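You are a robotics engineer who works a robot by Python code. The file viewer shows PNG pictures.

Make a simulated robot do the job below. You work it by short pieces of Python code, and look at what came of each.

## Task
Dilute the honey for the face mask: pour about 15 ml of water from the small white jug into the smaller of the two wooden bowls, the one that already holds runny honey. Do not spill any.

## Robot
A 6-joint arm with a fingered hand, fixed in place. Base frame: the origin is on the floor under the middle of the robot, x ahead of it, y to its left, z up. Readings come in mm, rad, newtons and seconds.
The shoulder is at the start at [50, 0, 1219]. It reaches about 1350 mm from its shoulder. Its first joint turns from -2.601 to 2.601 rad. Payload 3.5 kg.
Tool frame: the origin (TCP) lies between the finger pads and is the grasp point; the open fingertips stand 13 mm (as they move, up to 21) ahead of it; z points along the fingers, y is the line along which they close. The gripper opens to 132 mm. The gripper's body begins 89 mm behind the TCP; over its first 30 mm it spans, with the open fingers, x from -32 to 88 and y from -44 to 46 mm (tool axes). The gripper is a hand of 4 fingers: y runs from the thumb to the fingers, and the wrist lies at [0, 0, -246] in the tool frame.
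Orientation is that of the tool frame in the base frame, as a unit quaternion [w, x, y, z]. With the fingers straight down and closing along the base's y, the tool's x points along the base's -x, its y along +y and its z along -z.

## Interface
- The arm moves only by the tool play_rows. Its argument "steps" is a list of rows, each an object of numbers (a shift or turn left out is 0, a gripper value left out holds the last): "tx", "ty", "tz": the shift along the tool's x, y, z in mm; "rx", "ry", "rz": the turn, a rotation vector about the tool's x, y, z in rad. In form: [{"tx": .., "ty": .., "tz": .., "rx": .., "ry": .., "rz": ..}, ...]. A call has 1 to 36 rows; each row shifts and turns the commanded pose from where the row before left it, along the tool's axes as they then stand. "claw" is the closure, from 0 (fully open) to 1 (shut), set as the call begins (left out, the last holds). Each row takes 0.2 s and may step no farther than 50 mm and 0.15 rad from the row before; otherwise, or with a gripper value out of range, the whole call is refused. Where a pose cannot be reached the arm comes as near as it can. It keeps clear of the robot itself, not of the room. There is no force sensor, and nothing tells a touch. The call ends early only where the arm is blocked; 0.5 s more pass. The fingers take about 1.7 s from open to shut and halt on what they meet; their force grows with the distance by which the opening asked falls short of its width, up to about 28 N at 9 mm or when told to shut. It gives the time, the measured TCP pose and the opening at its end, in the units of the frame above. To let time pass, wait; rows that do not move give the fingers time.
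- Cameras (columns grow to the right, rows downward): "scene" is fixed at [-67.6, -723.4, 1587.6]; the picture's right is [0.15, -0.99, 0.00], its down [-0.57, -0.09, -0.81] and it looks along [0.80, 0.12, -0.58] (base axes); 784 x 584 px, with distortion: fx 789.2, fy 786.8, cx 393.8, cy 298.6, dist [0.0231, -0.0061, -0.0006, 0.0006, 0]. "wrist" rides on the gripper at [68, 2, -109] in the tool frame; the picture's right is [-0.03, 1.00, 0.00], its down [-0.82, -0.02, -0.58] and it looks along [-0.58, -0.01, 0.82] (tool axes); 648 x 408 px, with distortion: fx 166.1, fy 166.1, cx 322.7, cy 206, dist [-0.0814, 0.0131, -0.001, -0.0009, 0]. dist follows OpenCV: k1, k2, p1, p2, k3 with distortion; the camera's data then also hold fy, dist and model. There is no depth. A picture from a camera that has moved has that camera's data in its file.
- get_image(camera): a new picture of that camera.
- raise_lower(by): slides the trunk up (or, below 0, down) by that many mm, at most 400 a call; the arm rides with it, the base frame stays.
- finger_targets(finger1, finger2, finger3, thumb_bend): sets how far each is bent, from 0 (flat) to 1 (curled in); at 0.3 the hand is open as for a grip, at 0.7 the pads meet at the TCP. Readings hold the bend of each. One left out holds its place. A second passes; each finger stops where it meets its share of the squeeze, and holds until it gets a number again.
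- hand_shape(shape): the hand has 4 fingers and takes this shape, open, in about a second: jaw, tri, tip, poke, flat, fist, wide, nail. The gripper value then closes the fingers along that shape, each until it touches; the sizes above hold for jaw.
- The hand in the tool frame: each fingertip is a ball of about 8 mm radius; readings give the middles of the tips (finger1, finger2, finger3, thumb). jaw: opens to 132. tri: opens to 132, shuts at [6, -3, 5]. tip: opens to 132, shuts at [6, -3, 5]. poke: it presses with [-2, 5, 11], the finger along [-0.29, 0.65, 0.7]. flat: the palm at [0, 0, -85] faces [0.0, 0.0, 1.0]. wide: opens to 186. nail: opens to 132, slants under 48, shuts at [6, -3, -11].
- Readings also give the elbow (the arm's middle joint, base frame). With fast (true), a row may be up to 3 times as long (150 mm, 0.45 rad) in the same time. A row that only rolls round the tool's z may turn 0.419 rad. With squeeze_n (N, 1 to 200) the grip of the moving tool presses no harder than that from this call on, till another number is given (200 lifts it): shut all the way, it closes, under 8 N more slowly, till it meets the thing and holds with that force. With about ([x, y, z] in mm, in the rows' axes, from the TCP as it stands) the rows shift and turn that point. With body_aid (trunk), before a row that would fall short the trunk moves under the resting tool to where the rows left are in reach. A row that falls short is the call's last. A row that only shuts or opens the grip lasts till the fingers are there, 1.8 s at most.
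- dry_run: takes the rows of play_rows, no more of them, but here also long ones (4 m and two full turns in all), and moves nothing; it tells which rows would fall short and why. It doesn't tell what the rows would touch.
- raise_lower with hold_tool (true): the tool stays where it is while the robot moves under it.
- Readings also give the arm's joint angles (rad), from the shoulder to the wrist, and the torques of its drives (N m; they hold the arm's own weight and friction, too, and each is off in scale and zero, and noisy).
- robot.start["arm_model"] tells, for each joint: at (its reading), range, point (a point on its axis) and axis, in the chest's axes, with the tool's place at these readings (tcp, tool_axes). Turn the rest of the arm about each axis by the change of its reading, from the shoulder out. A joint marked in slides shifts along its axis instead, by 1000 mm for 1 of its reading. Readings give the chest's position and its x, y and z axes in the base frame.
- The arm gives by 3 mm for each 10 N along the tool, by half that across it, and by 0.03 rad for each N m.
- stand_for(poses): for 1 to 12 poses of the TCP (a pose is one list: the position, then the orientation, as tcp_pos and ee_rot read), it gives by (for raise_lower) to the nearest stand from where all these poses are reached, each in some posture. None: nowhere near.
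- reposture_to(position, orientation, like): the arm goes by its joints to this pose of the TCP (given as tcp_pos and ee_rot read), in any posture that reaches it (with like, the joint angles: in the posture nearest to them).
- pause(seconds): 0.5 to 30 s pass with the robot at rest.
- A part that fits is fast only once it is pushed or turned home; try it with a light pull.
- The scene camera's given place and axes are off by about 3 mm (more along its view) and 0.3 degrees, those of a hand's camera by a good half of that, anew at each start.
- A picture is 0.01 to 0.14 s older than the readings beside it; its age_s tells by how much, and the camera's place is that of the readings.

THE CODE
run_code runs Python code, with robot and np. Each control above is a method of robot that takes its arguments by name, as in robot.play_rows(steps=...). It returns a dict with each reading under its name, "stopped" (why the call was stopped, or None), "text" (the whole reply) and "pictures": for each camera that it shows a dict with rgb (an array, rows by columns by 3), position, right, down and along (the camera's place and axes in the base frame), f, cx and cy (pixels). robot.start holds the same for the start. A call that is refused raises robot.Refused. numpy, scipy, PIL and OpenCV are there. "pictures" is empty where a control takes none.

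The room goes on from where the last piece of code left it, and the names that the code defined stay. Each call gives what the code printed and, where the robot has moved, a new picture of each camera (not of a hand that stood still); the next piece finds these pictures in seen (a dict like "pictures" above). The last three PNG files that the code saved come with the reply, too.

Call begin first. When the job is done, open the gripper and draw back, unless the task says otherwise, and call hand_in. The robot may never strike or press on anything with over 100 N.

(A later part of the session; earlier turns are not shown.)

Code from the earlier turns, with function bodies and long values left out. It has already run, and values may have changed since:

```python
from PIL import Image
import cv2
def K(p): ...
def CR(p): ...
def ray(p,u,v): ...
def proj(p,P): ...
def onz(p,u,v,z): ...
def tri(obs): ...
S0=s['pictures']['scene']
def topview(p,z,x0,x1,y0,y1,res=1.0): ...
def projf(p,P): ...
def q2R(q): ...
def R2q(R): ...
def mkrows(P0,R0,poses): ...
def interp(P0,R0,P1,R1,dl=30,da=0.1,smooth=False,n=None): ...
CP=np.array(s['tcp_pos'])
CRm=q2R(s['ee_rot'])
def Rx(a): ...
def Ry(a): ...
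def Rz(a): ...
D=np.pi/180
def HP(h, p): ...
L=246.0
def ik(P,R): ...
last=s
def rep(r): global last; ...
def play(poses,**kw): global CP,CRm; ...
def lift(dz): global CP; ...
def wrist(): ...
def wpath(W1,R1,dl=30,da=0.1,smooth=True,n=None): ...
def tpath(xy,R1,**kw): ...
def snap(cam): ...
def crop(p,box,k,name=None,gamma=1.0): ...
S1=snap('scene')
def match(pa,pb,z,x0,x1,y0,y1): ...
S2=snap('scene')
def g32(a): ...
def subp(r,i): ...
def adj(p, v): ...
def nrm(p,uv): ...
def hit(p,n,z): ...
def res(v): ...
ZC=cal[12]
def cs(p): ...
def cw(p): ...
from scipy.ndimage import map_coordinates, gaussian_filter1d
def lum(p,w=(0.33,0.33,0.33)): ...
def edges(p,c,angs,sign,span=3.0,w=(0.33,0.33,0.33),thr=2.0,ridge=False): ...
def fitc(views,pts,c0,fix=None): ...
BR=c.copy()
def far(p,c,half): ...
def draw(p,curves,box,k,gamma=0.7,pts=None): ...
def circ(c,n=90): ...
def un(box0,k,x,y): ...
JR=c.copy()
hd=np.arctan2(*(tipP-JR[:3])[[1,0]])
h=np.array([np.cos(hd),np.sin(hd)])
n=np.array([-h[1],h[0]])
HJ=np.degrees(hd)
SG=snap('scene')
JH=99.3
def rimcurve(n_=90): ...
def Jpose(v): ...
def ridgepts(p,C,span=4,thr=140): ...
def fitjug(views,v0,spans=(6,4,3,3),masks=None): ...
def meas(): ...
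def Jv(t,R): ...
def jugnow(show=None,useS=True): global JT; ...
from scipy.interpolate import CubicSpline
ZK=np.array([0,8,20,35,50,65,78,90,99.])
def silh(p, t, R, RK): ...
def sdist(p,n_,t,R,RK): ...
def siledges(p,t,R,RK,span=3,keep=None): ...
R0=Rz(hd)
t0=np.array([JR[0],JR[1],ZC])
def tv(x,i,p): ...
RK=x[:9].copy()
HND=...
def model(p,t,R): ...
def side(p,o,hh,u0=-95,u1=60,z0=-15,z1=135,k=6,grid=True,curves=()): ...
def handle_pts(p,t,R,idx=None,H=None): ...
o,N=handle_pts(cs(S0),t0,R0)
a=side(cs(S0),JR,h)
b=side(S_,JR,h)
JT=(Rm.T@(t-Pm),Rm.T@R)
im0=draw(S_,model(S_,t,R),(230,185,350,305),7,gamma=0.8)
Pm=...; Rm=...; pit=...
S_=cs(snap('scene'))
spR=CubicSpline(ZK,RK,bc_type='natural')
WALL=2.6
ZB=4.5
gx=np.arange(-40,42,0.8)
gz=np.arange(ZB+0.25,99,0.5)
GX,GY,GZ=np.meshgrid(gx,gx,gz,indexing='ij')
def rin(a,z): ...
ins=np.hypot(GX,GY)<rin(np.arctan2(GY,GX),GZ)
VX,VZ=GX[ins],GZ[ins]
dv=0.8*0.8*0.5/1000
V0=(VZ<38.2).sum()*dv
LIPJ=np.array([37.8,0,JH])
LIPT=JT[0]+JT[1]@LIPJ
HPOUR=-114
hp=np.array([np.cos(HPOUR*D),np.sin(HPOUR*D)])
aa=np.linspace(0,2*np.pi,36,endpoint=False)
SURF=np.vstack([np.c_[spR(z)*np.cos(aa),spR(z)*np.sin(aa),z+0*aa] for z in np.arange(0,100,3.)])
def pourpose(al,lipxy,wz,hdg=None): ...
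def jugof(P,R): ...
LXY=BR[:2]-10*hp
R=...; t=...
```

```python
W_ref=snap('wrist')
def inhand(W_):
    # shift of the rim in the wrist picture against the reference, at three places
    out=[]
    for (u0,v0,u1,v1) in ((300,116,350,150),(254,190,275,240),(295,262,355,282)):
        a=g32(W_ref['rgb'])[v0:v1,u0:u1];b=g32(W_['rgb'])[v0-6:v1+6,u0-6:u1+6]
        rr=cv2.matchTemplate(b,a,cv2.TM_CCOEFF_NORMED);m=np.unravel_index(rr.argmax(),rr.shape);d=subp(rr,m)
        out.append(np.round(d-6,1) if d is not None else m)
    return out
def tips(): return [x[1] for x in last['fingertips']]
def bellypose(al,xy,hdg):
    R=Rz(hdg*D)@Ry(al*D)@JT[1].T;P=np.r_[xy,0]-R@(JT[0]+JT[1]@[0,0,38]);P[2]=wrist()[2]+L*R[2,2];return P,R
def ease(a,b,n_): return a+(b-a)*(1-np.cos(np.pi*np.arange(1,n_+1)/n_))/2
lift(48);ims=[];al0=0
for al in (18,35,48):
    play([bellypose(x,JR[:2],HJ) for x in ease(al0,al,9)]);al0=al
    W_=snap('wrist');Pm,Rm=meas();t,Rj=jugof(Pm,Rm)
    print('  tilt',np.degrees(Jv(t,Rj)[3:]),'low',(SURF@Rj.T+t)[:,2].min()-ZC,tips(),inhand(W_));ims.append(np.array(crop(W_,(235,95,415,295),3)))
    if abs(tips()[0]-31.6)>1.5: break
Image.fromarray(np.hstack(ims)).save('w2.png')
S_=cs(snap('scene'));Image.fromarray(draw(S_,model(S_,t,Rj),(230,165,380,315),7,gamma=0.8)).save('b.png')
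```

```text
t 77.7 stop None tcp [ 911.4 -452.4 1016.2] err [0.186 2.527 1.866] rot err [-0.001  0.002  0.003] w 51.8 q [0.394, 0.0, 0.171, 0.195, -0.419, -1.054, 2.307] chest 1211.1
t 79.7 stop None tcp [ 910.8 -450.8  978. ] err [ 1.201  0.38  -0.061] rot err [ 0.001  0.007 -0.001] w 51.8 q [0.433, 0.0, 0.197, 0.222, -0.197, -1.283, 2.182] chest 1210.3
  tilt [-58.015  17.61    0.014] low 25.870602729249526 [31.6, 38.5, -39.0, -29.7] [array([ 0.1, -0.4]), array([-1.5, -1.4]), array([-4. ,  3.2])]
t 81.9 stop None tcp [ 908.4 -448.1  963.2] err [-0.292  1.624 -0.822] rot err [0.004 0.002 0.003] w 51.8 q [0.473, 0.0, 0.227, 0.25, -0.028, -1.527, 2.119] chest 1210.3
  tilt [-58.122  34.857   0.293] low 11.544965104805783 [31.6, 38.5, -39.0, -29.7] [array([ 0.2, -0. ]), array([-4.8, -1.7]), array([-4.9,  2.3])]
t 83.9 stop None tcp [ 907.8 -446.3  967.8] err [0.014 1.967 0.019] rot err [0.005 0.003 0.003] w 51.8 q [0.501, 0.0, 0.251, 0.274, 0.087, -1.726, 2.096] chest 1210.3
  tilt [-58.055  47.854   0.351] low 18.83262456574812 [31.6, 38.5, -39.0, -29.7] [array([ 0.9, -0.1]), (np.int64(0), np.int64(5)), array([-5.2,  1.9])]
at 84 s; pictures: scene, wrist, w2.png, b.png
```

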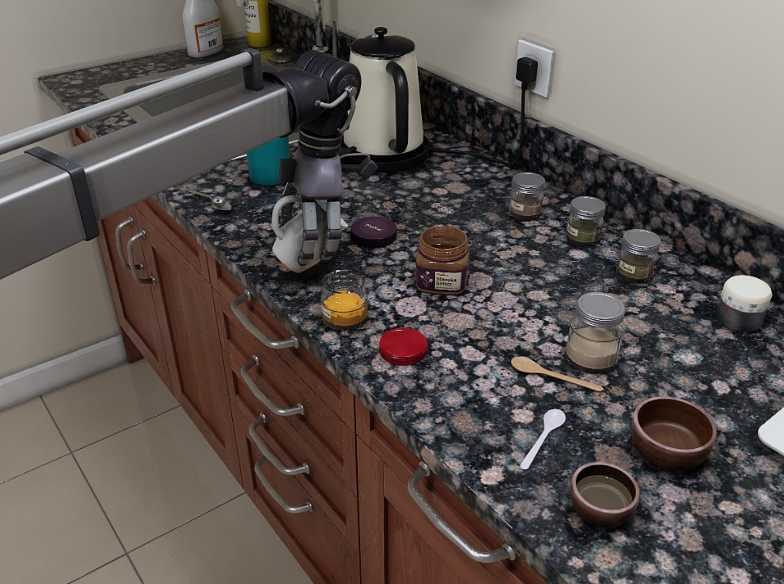

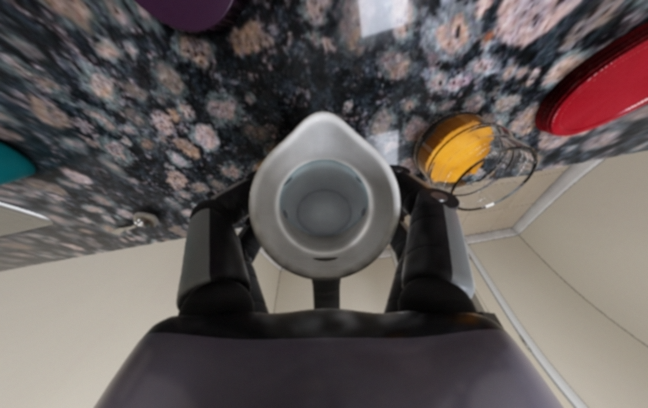

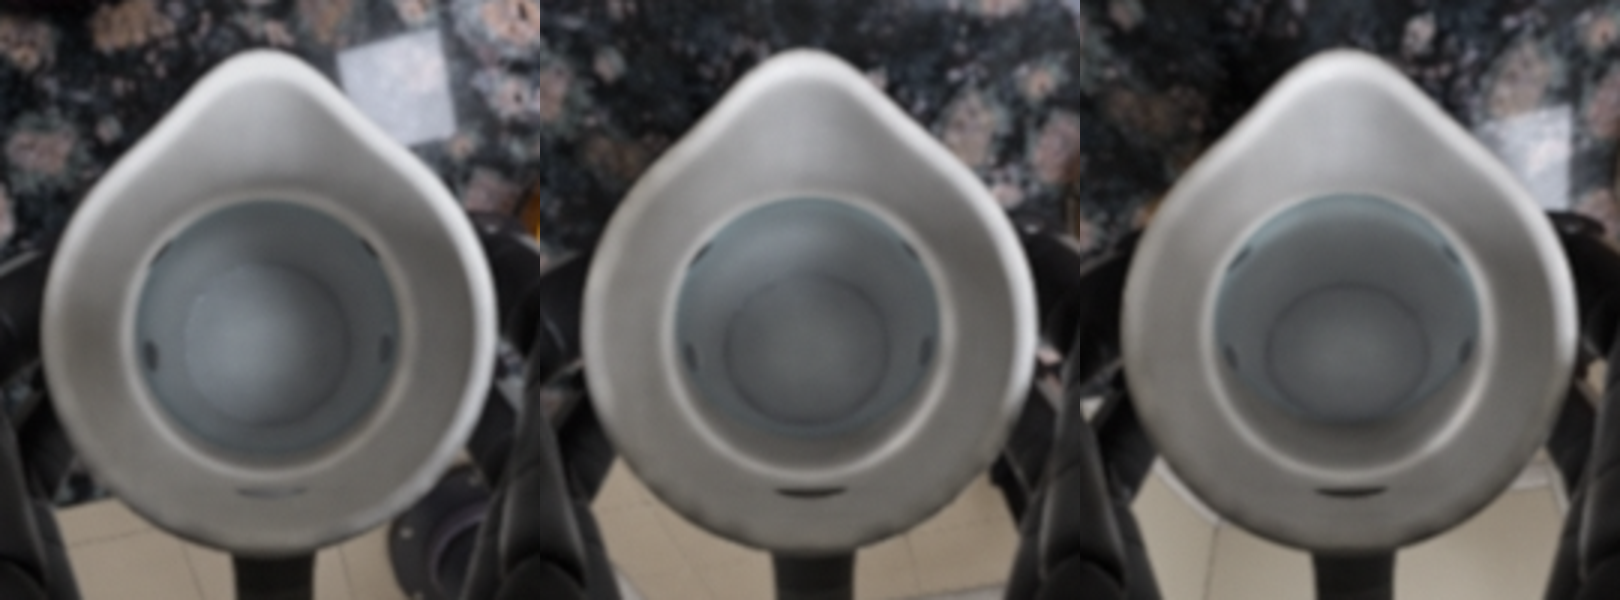

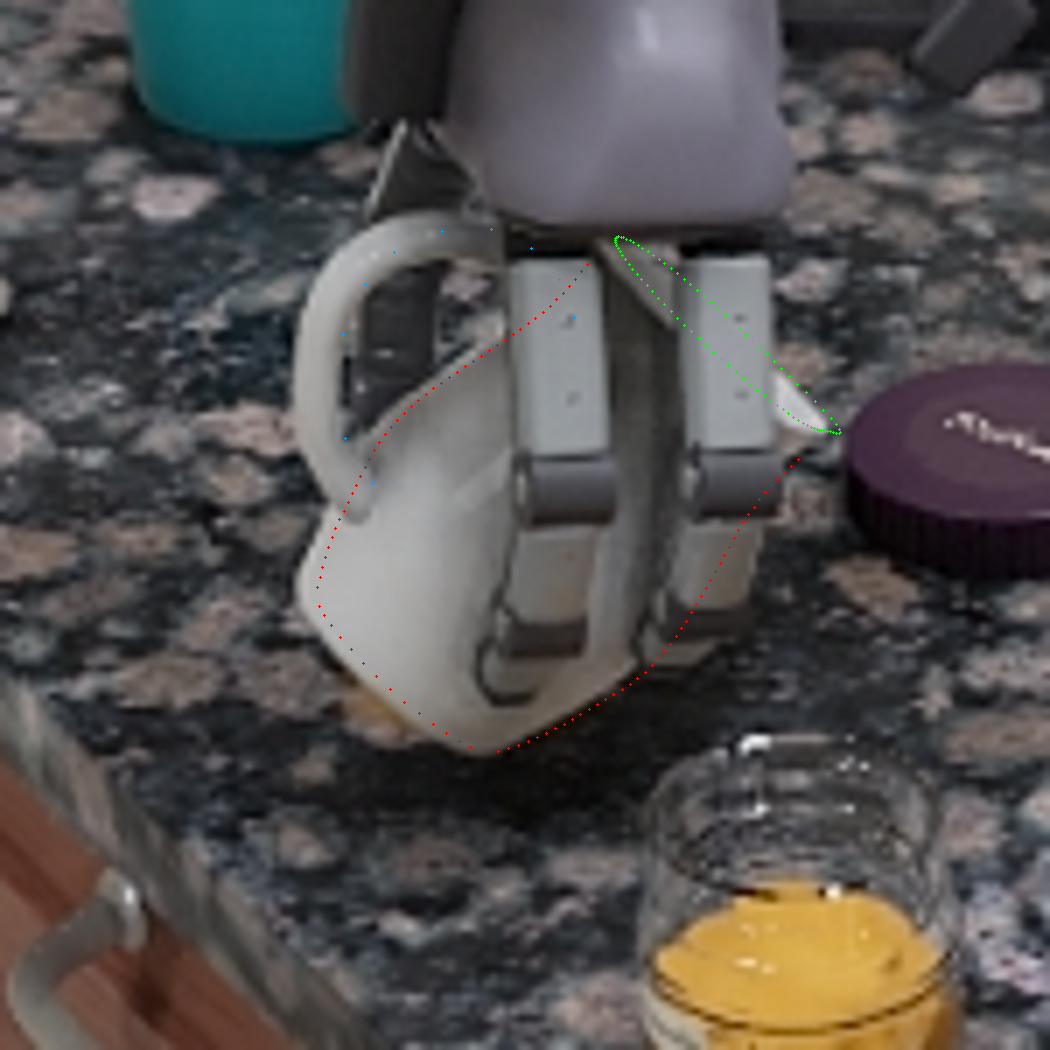

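```python
play([bellypose(x,JR[:2],HJ) for x in ease(48,0,22)]);print(tips())
lift(1265-wrist()[2])
xy0=JR[:2].copy();xy1=LXY-45*hp
ss=ease(0,1,34)
ps=[bellypose(0,xy0+(xy1-xy0)*u_,HJ+(HPOUR-HJ)*u_) for u_ in ss]
print(max(ik(*x)['q7'] for x in ps),robot.dry_run(steps=mkrows(CP,CRm,ps))['text'])
play(ps);print(tips())
Pm,Rm=meas();t,Rj=jugof(Pm,Rm);S_=cs(snap('scene'));W_=cw(snap('wrist'))
Image.fromarray(draw(S_,model(S_,t,Rj)+[circ(BR)],(460,320,680,540),5,gamma=0.8)).save('b.png')
Image.fromarray(draw(W_,model(W_,t,Rj)[:1]+[circ(BR)],(200,60,450,310),4,gamma=0.8)).save('w2.png')
```

```text
t 88.6 stop None tcp [ 911.2 -449.4 1014.7] err [ 1.066  2.642 -0.239] rot err [0.002 0.005 0.005] w 51.8 q [0.389, 0.0, 0.171, 0.194, -0.431, -1.052, 2.32] chest 1209.9
[31.6, 38.5, -39.0, -29.7]
t 89.8 stop None tcp [ 911.2 -449.9 1069.4] err [ 1.066  2.142 -0.779] rot err [-0.001  0.001  0.006] w 51.8 q [0.391, 0.0, 0.171, 0.194, -0.429, -1.054, 2.32] chest 1265.0
2.76 every row is in reach
fingertips at the last pose, as now bent (base frame): [[504.0, -820.0, 1079.0], [510.0, -792.0, 1056.0], [580.0, -824.0, 1056.0], [559.0, -847.0, 1080.0]]
t 97.1 stop None tcp [ 539.9 -819.4 1071.2] err [0.182 0.96  1.021] rot err [0.003 0.006 0.001] w 51.8 q [0.89, 0.0, 0.188, 0.208, -0.609, -1.292, 2.765] chest 1265.2
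[29.7, 38.5, -39.0, -29.7]
at 97 s; pictures: scene, wrist, b.png, w2.png
```

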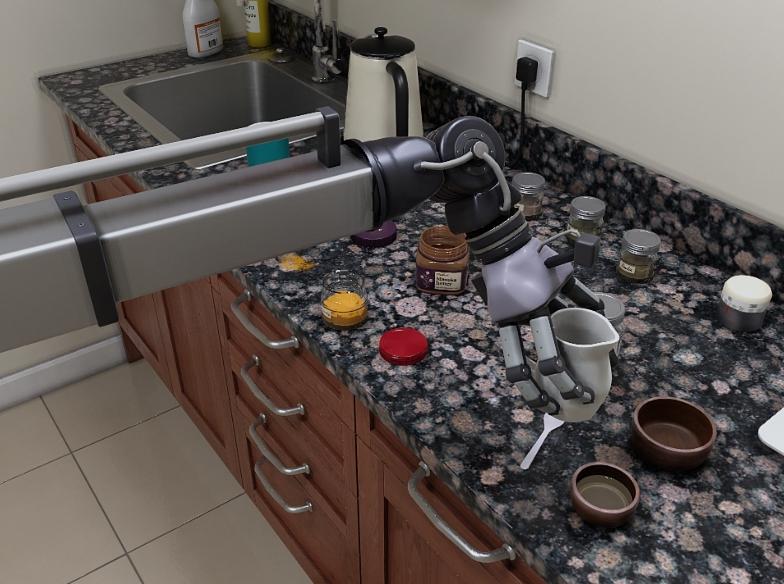

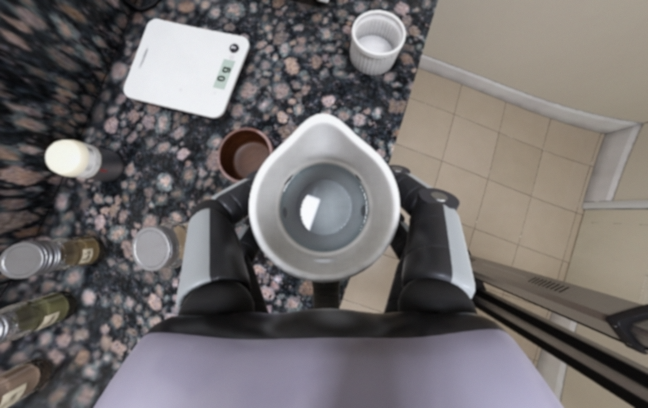

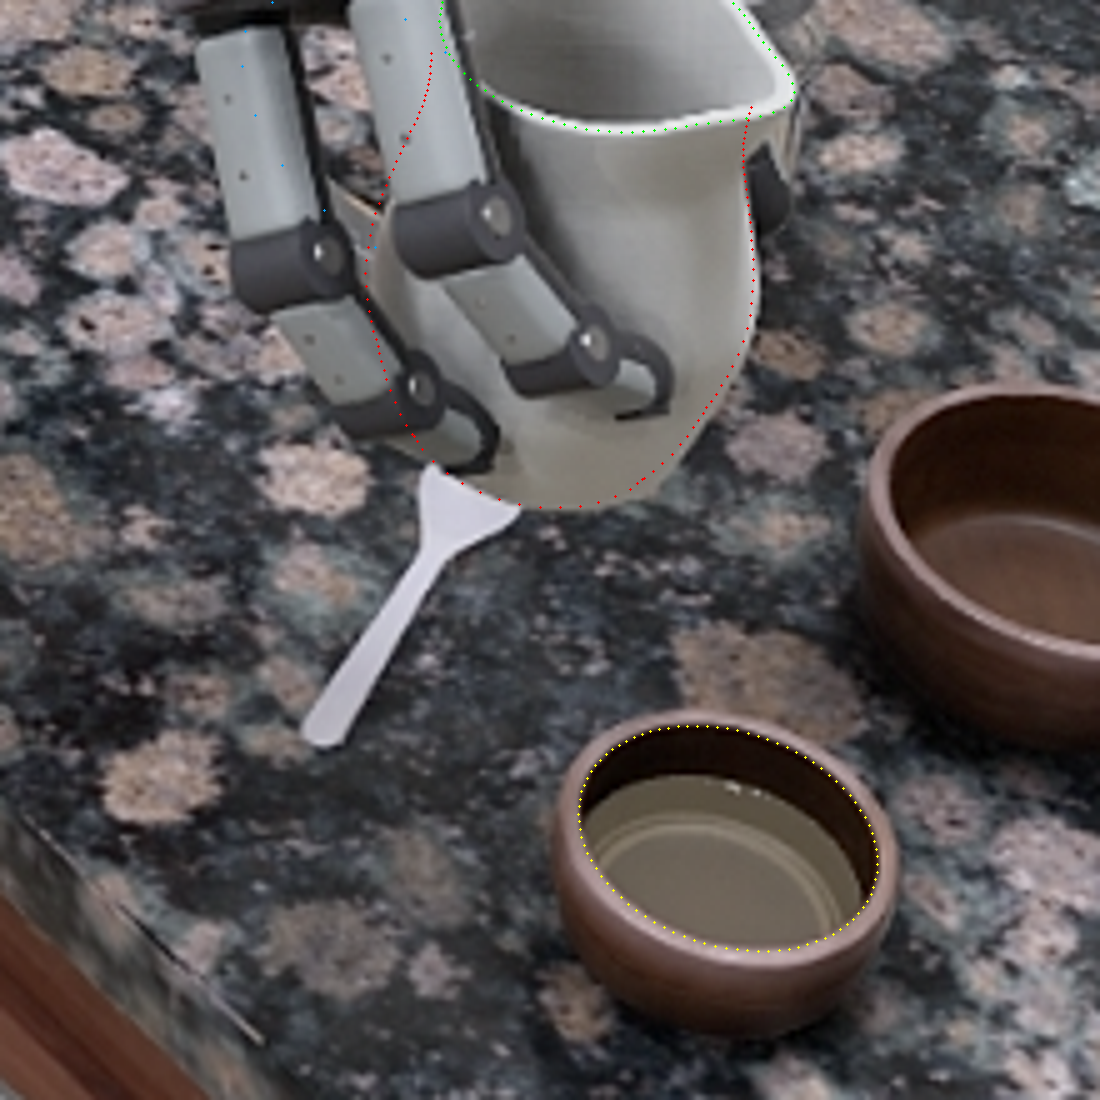

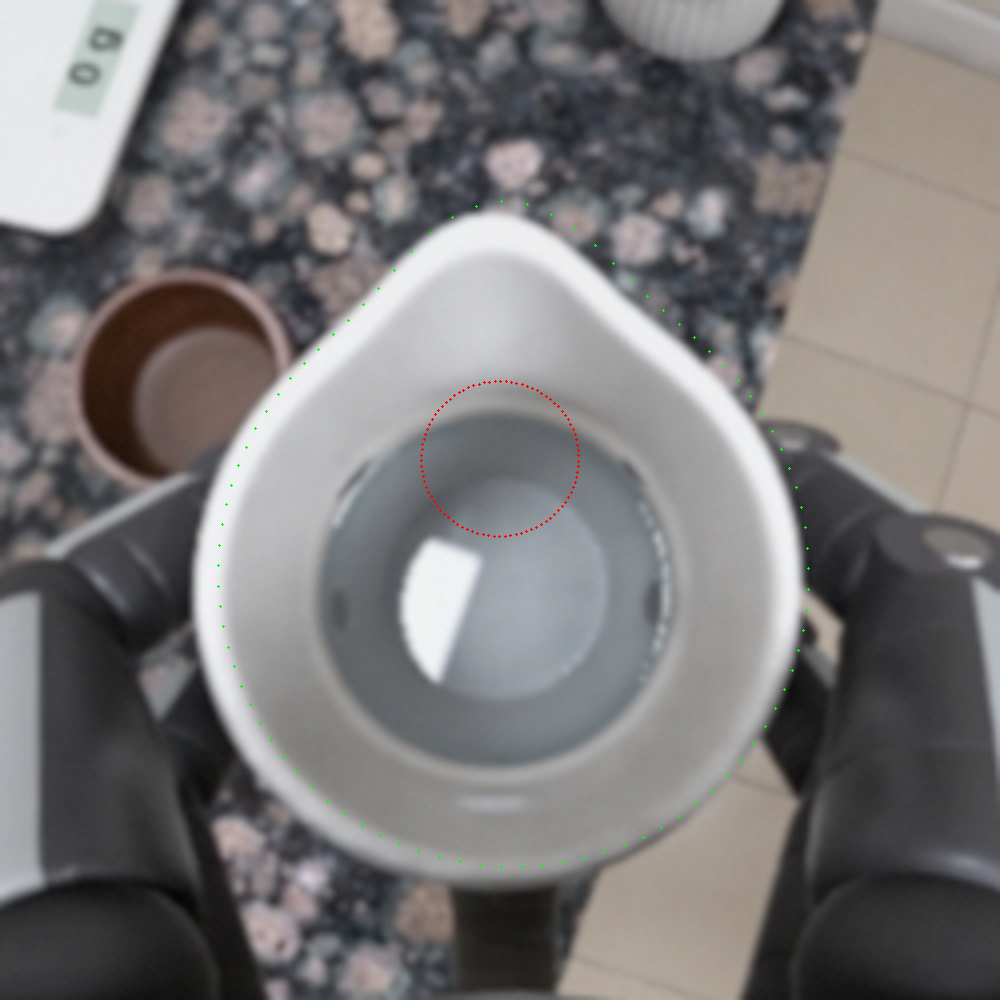

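```python
def level(S_,zg=928.5,rr=30.6,half=(-55,55),show=None,span=2.5):
    p=cs(S_);d=BR[:2]-p['position'][:2];a0=np.arctan2(d[1],d[0]);an=a0+np.arange(half[0],half[1]+1,2)*D
    g=lum(p,(0,1,0)).astype(np.float32);zs=np.arange(922,941,0.05);out=[]
    for a in an:
        q=projf(p,np.c_[np.full(len(zs),BR[0]+rr*np.cos(a)),np.full(len(zs),BR[1]+rr*np.sin(a)),zs]).astype(np.float32)
        pr=cv2.remap(g,q[:,:1],q[:,1:],cv2.INTER_CUBIC)[:,0].astype(float);dd=-gaussian_filter1d(pr,12,order=1)*20
        m=(zs>926)&(zs<939.5);i=np.argmax(np.where(m,dd,-99));out.append((zs[i],dd[i]))
    return np.array(out)
Sb=[S0,S1,S2,SG,snap('scene')]
LB=np.array([level(x)[:,0] for x in Sb]);print(np.median(LB,1),LB.std(0).round(2));LB0=np.median(LB,0);print(LB0)
AREA=np.pi*30.9**2/1000
def ml(S_):
    o=level(S_);d=o[:,0]-LB0;ok=o[:,1]>4
    print('  rise by sector',[round(float(np.median(x)),2) for x in np.array_split(d,7)],'-> %.1f ml'%(np.median(d[ok])*AREA));return np.median(d[ok])*AREA
SPRE=Sb[-1]
lift(1222-wrist()[2]);WZ=wrist()[2]
lip0=(CP+CRm@LIPT)[:2]
ss=ease(0,1,28)
ps=[pourpose(50*u_,lip0+(LXY-lip0)*u_,WZ) for u_ in ss]
print(robot.dry_run(steps=mkrows(CP,CRm,ps))['text'])
play(ps);AL=50
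def look(tag='',k=5):
    Pm,Rm=meas();t,Rj=jugof(Pm,Rm);Sr=snap('scene');Wr=snap('wrist');S_=cs(Sr);W_=cw(Wr);Q=SURF@Rj.T+t;lip=Pm+Rm@LIPT
    print('  tilt',np.degrees(Jv(t,Rj)[3:]),'lip-bowl',lip-BR[:3],'low',round(Q[:,2].min()-ZC,1),tips());v=ml(Sr)
    Image.fromarray(draw(S_,model(S_,t,Rj)[:1],(480,360,680,550),5,gamma=0.8)).save('b%s.png'%tag)
    Image.fromarray(draw(W_,[circ(BR,40)],(210,10,440,290),4,gamma=0.8)).save('w%s.png'%tag)
    return Sr,Wr,v
o50=look()
```

```text
[928.4   928.4   928.4   928.4   928.425] [0.05 0.05 0.02 0.02 0.04 0.02 0.02 0.02 0.02 0.02 0.02 0.02 0.03 0.02 0.02 0.02 0.02 0.   0.02 0.02 0.02 0.   0.05 0.   0.02 0.04 0.02 0.   0.
 0.02 0.   0.02 0.04 0.06 0.04 0.02 0.02 0.   0.   0.   0.02 0.02 0.02 0.02 0.07 0.02 0.   0.02 0.04 0.04 0.   0.   0.06 0.   0.02 0.02]
[928.3  928.35 928.6  928.35 928.6  928.65 928.35 928.4  928.35 928.4  928.75 928.8  928.45 928.45 928.5  928.4  928.55 928.3  928.65 928.35 928.55
 928.45 928.45 928.55 928.3  928.2  928.55 927.95 927.95 928.4  928.45 928.25 928.2  928.4  928.6  928.7  928.6  928.55 928.55 928.55 928.55 928.7
 928.55 928.5  928.2  927.9  928.15 928.45 928.15 927.95 928.15 928.35 928.35 928.   928.4  928.3 ]
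t 98.2 stop None tcp [ 539.3 -818.3 1027.1] err [-0.418  2.06  -0.079] rot err [0.001 0.005 0.001] w 51.8 q [0.89, 0.0, 0.188, 0.208, -0.609, -1.292, 2.765] chest 1222.7
every row is in reach
fingertips at the last pose, as now bent (base frame): [[518.0, -793.0, 975.0], [525.0, -758.0, 981.0], [596.0, -789.0, 981.0], [572.0, -819.0, 974.0]]
t 104.4 stop None tcp [ 551.3 -791.   980.5] err [-1.023  1.049 -1.213] rot err [0.003 0.006 0.001] w 51.8 q [1.049, 0.0, 0.234, 0.253, 0.168, -1.696, 2.525] chest 1223.0
  tilt [-113.938   49.635    0.208] lip-bowl [ 2.95  10.362 55.745] low 32.1 [29.7, 38.5, -39.0, -29.7]
  rise by sector [0.05, 0.05, 0.05, 0.05, 0.05, 0.0, 0.0] -> 0.1 ml
at 104 s; pictures: scene, wrist, b.png, w.png
```

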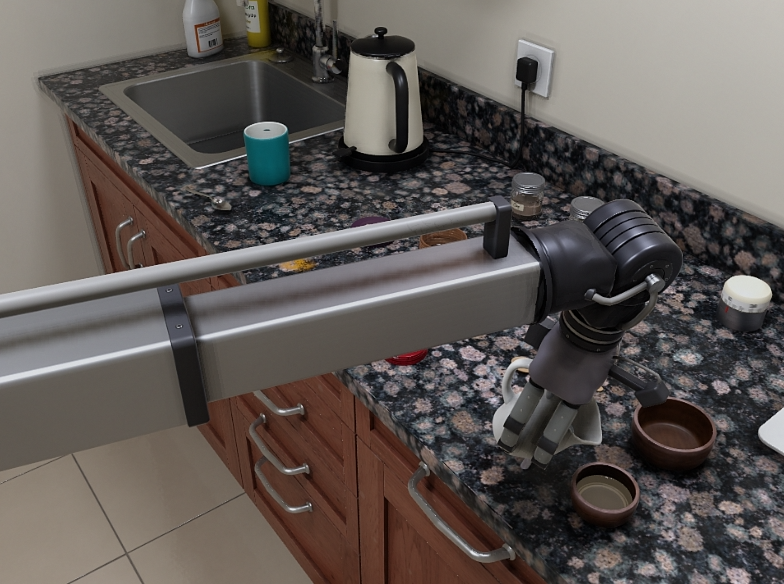

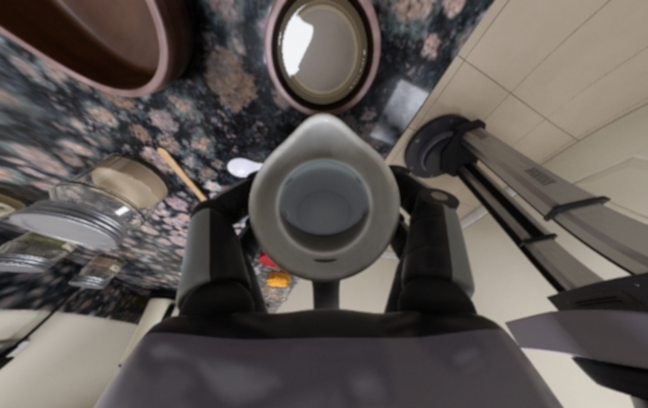

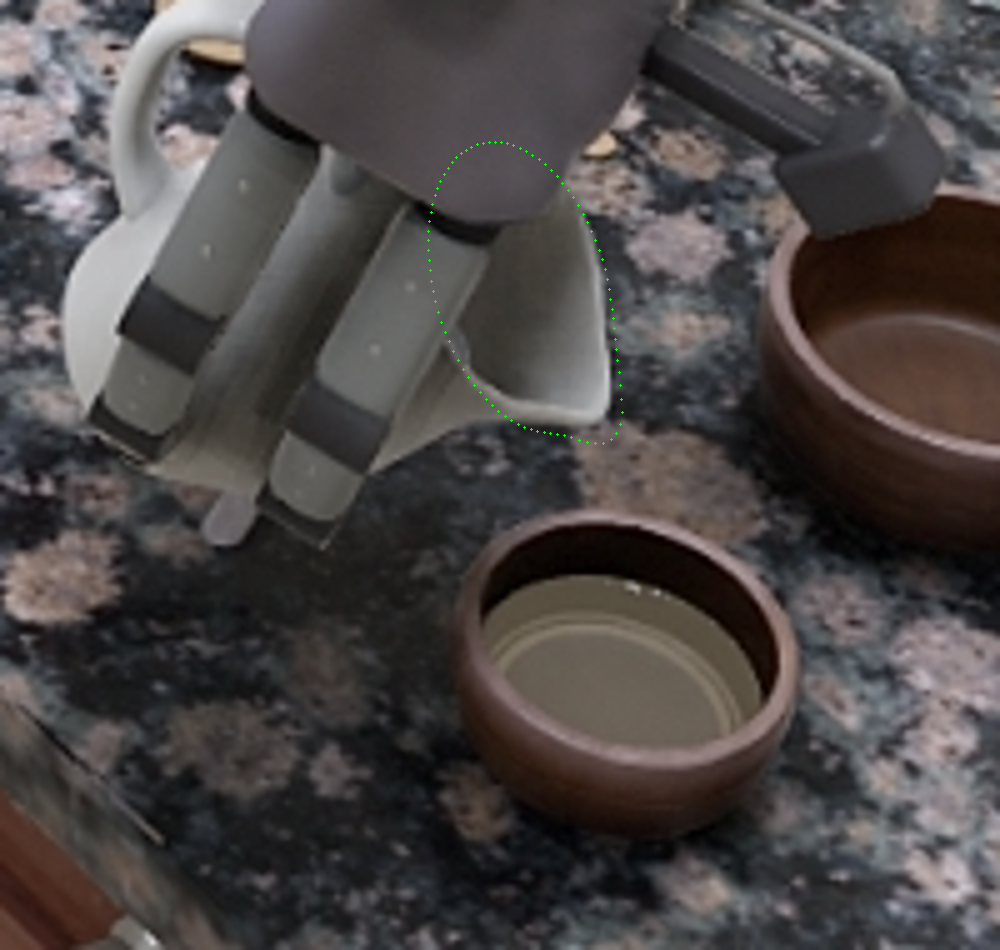

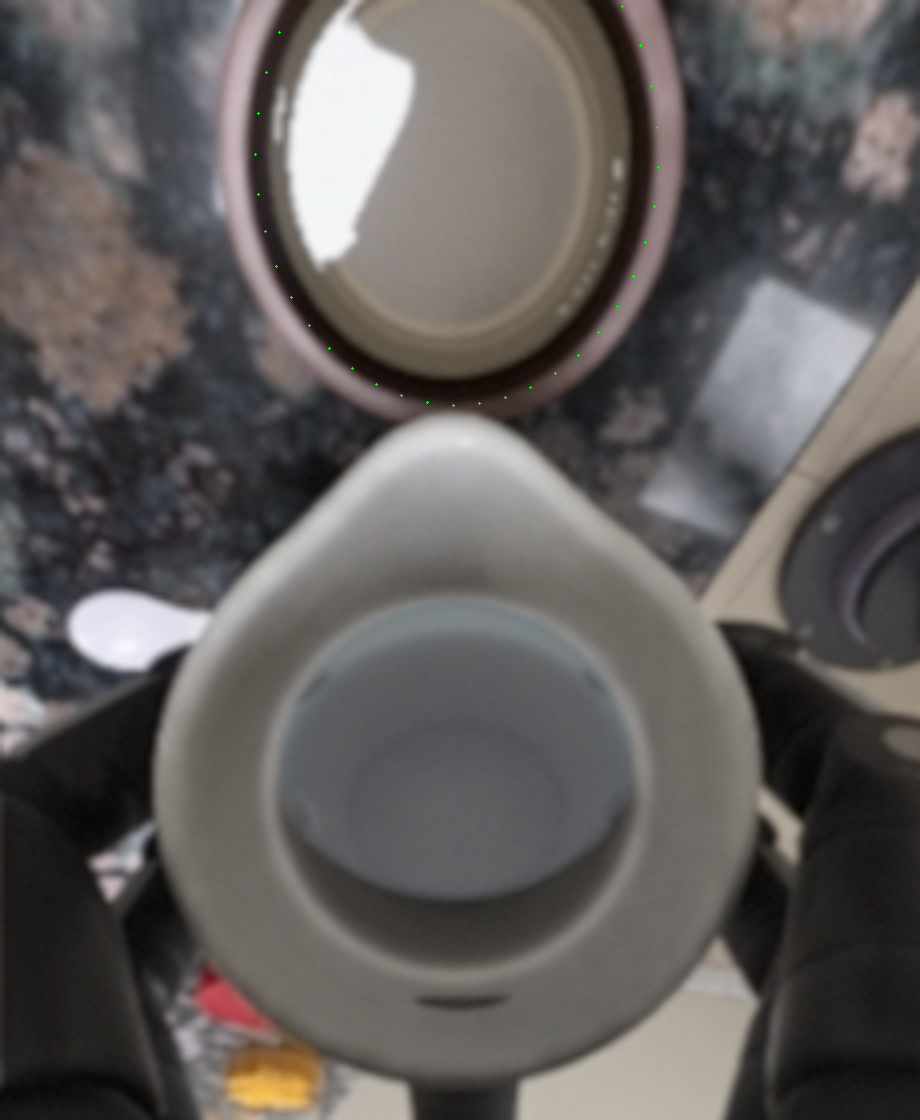

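```python
Sr,Wr,_=o50;Pm,Rm=meas()
lip,e=tri([(cs(Sr),*un((480,360),5,601,417)),(cw(Wr),*un((210,10),4,456,428))]);print(lip,e,'tool',Rm.T@(lip-Pm),'model',LIPT,'rel bowl',(lip-BR[:3]), (lip-BR[:3])[:2]@hp)
t,Rj=jugof(Pm,Rm)
# try candidates: shift to match the lip, with small extra turns about the lip
ims=[]
for dth in (0,-3):
    R2=Rj@Ry(dth*D);t2=lip-R2@LIPJ
    ims.append(draw(cs(Sr),model(cs(Sr),t2,R2),(480,345,620,485),6,gamma=0.7));print(dth,'low',(SURF@R2.T+t2)[:,2].min()-ZC)
Image.fromarray(np.hstack(ims)).save('b.png')
```

```text
[ 527.236 -847.696  999.552] [array([-0.368, -0.298]), array([ 0.082, -1.166])] tool [ 56.268  -1.237 -31.446] model [ 61.009   1.824 -32.624] rel bowl [ 7.744 13.561 55.57 ] -15.538610993762113
0 low 31.877230059124486
-3 low 27.57469759073274
at 104 s; pictures: b.png
```

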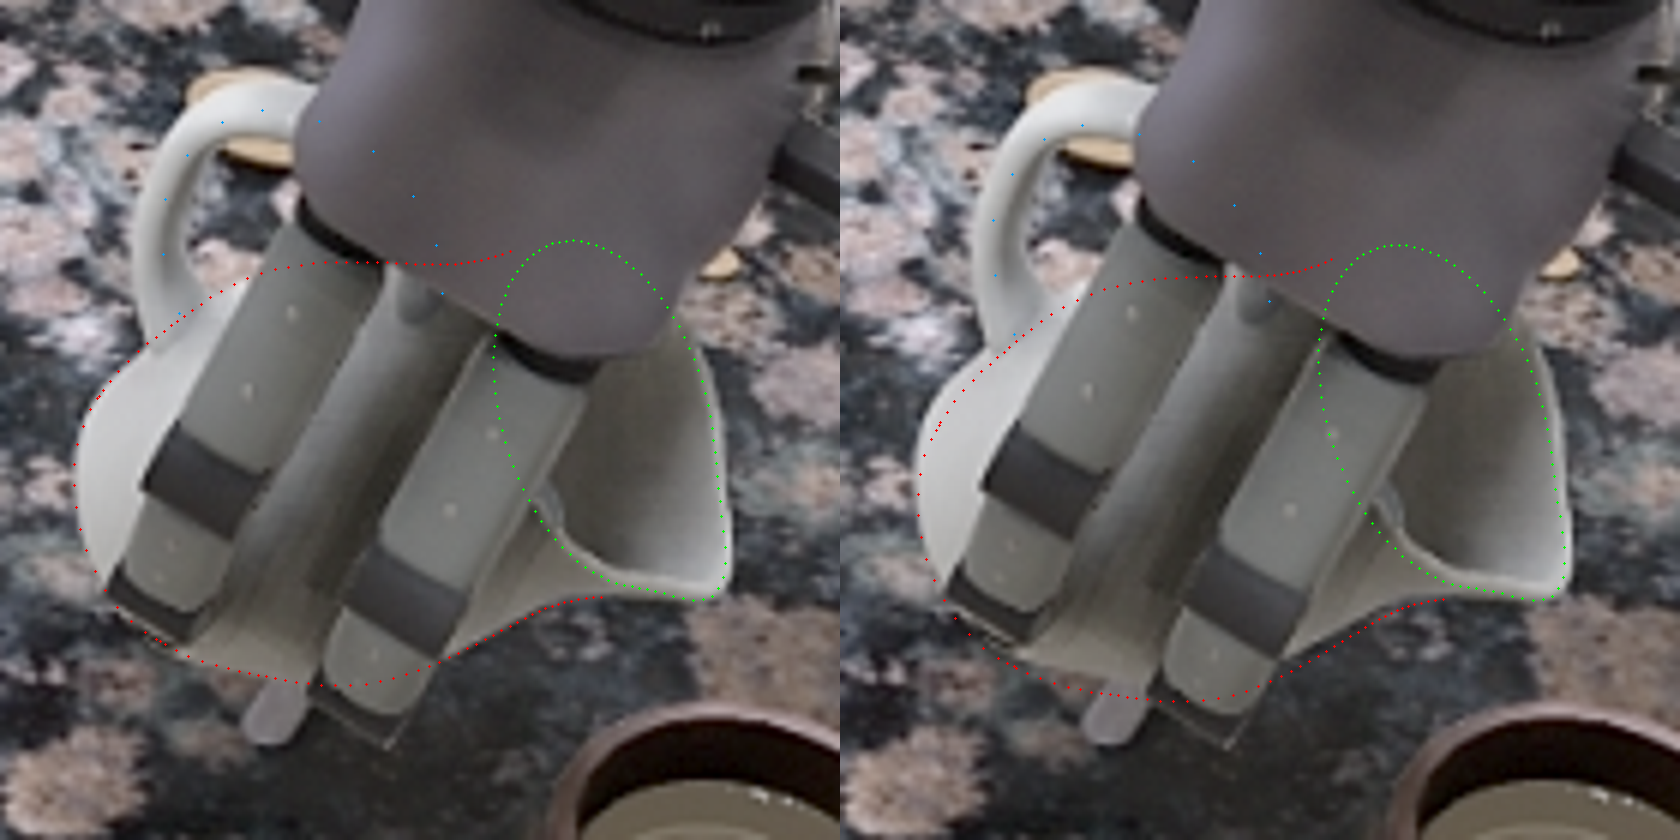

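```python
t2=lip-Rj@LIPJ;JT_old=JT;JT=(Rm.T@(t2-Pm),Rm.T@Rj);LIPT=JT[0]+JT[1]@LIPJ
LXY=BR[:2]-7*hp
lip0=(CP+CRm@LIPT)[:2]
play([pourpose(50+4*u_,lip0+(LXY-lip0)*u_,WZ) for u_ in ease(0,1,10)]);AL=54
o54a=look('1')
lift(1200-wrist()[2]);WZ=wrist()[2]
rep(robot.pause(seconds=1))
o54=look()
```

```text
t 106.5 stop None tcp [ 547.3 -794.6  986. ] err [0.517 2.346 0.026] rot err [0.003 0.002 0.   ] w 51.8 q [1.07, 0.0, 0.239, 0.258, 0.225, -1.742, 2.513] chest 1221.7
  tilt [-113.846   53.893    0.263] lip-bowl [ 3.28   8.806 56.445] low 39.1 [29.7, 38.5, -39.0, -29.7]
  rise by sector [0.05, 0.05, 0.05, 0.05, 0.05, 0.0, 0.0] -> 0.1 ml
t 108.0 stop None tcp [ 547.4 -795.8  964.1] err [0.617 1.146 0.126] rot err [0.003 0.002 0.   ] w 51.8 q [1.07, 0.0, 0.239, 0.258, 0.225, -1.742, 2.513] chest 1199.8
t 109.1 stop None tcp [ 547.4 -795.9  964.1] err [0.617 1.046 0.126] rot err [0.003 0.005 0.   ] w 51.8 q [1.07, 0.0, 0.239, 0.258, 0.225, -1.742, 2.513] chest 1199.9
  tilt [-113.806   53.736    0.319] lip-bowl [ 3.384  7.548 34.718] low 17.1 [29.7, 38.5, -39.0, -29.7]
  rise by sector [0.07, 0.02, 0.05, 0.05, 0.05, 0.0, 0.05] -> 0.1 ml
at 109 s; pictures: scene, wrist, w1.png, b.png, w.png
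```

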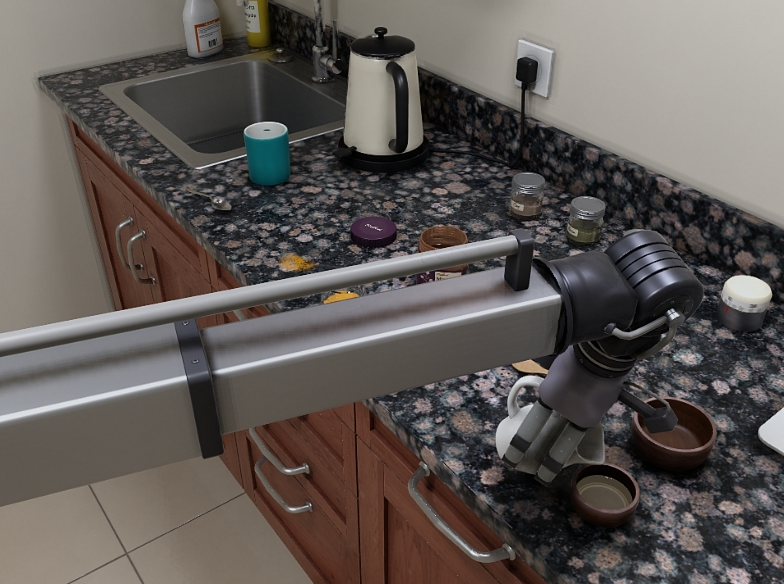

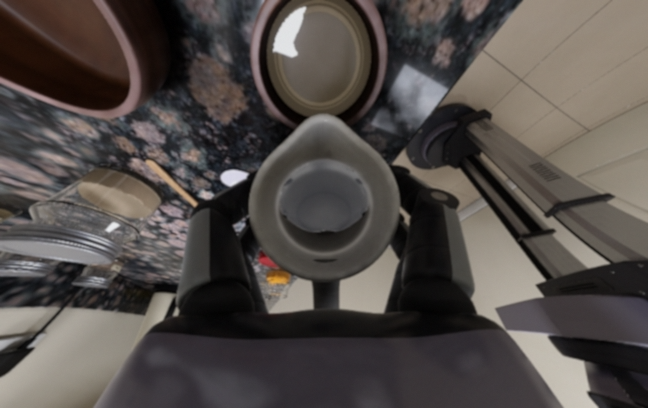

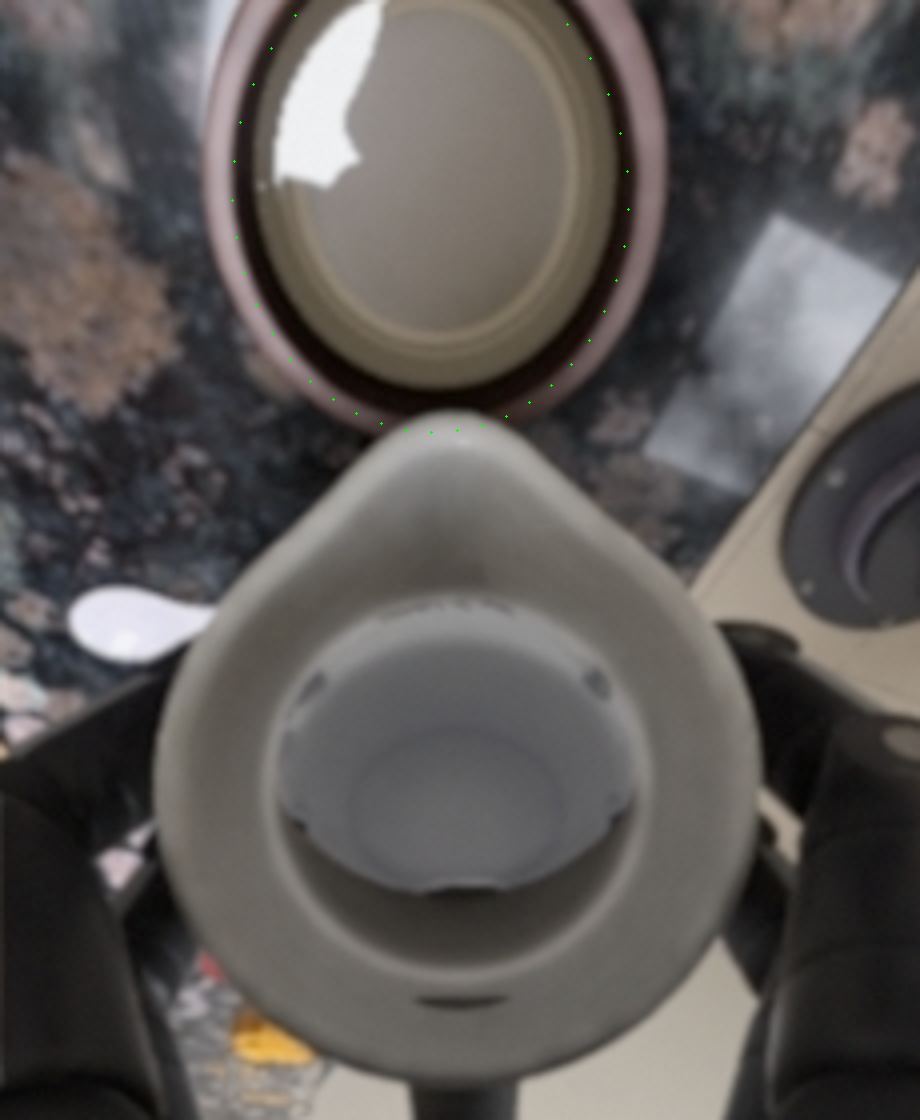

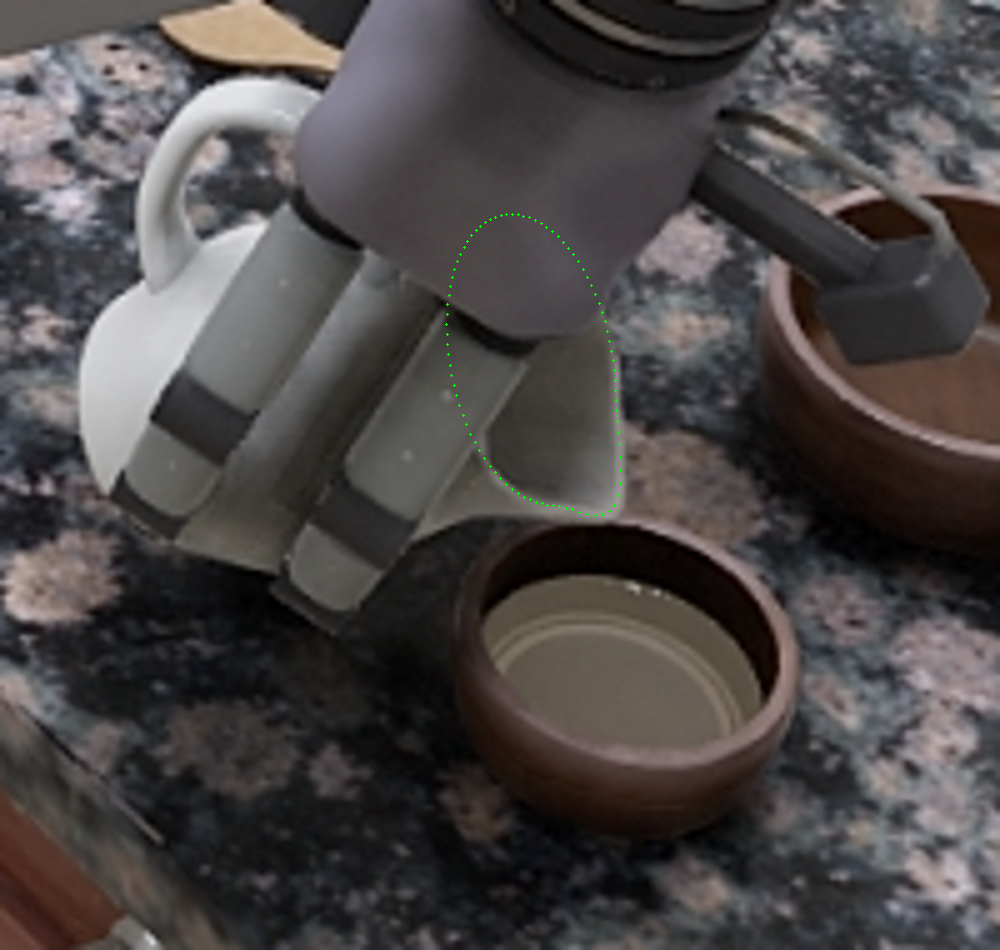

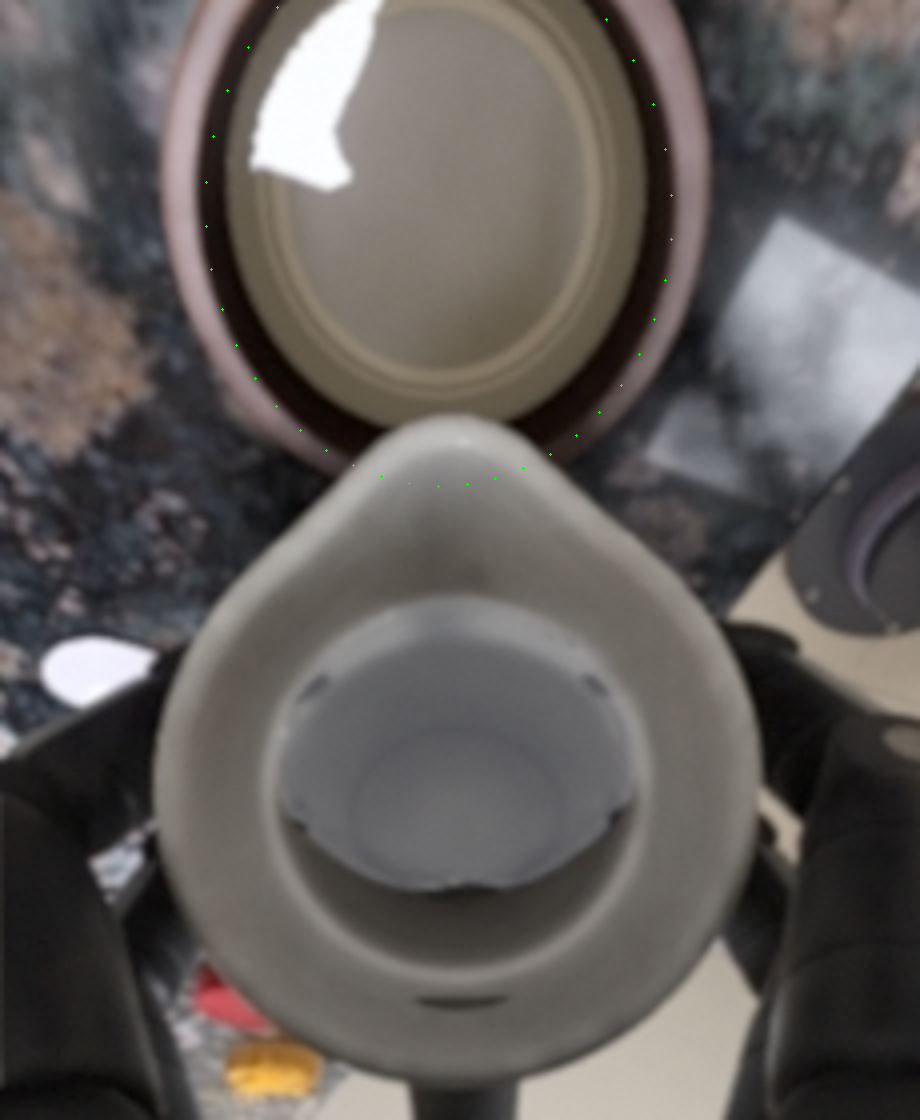

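```python
def mlq(S_):
    o=level(S_);d=o[:,0]-LB0;ok=o[:,1]>4
    return float(np.median(d[ok])*AREA) if ok.sum()>10 else np.nan
def tiltto(al,n_):
    global AL,CP,CRm,last
    ps=[pourpose(x,LXY,WZ) for x in np.linspace(AL,al,n_+1)[1:]]
    r=robot.play_rows(steps=mkrows(CP,CRm,ps));CP,CRm=ps[-1];AL=al;last=r
    if r['stopped']: print('STOPPED',r['text'])
    Pm,Rm=meas();return np.degrees(Jv(*jugof(Pm,Rm))[4])
LOG=[]
def sample(am):
    Sr=snap('scene');Wr=snap('wrist');v=mlq(Sr);LOG.append((AL,am,last['clock'],v,Sr,Wr));print('cmd',AL,'meas %.2f'%am,'t',last['clock'],'ml %.1f'%v);return v
def sheet(items,name='b.png'):
    cols=[]
    for (a_,am,tt,v,Sr,Wr) in items:
        A=np.array(crop(Sr,(550,430,650,535),3.6,gamma=0.7));B=np.array(crop(Wr,(265,30,385,240),3,gamma=0.8))
        cv2.putText(A,'%.1f  %.1fml'%(am,v),(5,20),0,0.7,(255,255,0),2);cols.append(np.vstack([A,B]))
    Image.fromarray(np.hstack(cols)).save(name)
for al in (56,57.5,58.5,59.25,60,60.7):
    am=tiltto(al,3);v=sample(am)
    if not v<1.0: break
if not v<1.0:
    am=tiltto(55,4);sample(am)
sheet(LOG[-5:])
```

```text
cmd 56 meas 56.18 t 110.0 ml 0.1
cmd 57.5 meas 57.18 t 111.2 ml 0.1
cmd 58.5 meas 58.31 t 112.2 ml 0.1
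cmd 59.25 meas 58.86 t 113.3 ml 0.1
cmd 60 meas 59.80 t 114.4 ml 0.1
cmd 60.7 meas 60.87 t 115.8 ml 0.1
at 116 s; pictures: scene, wrist, b.png
```

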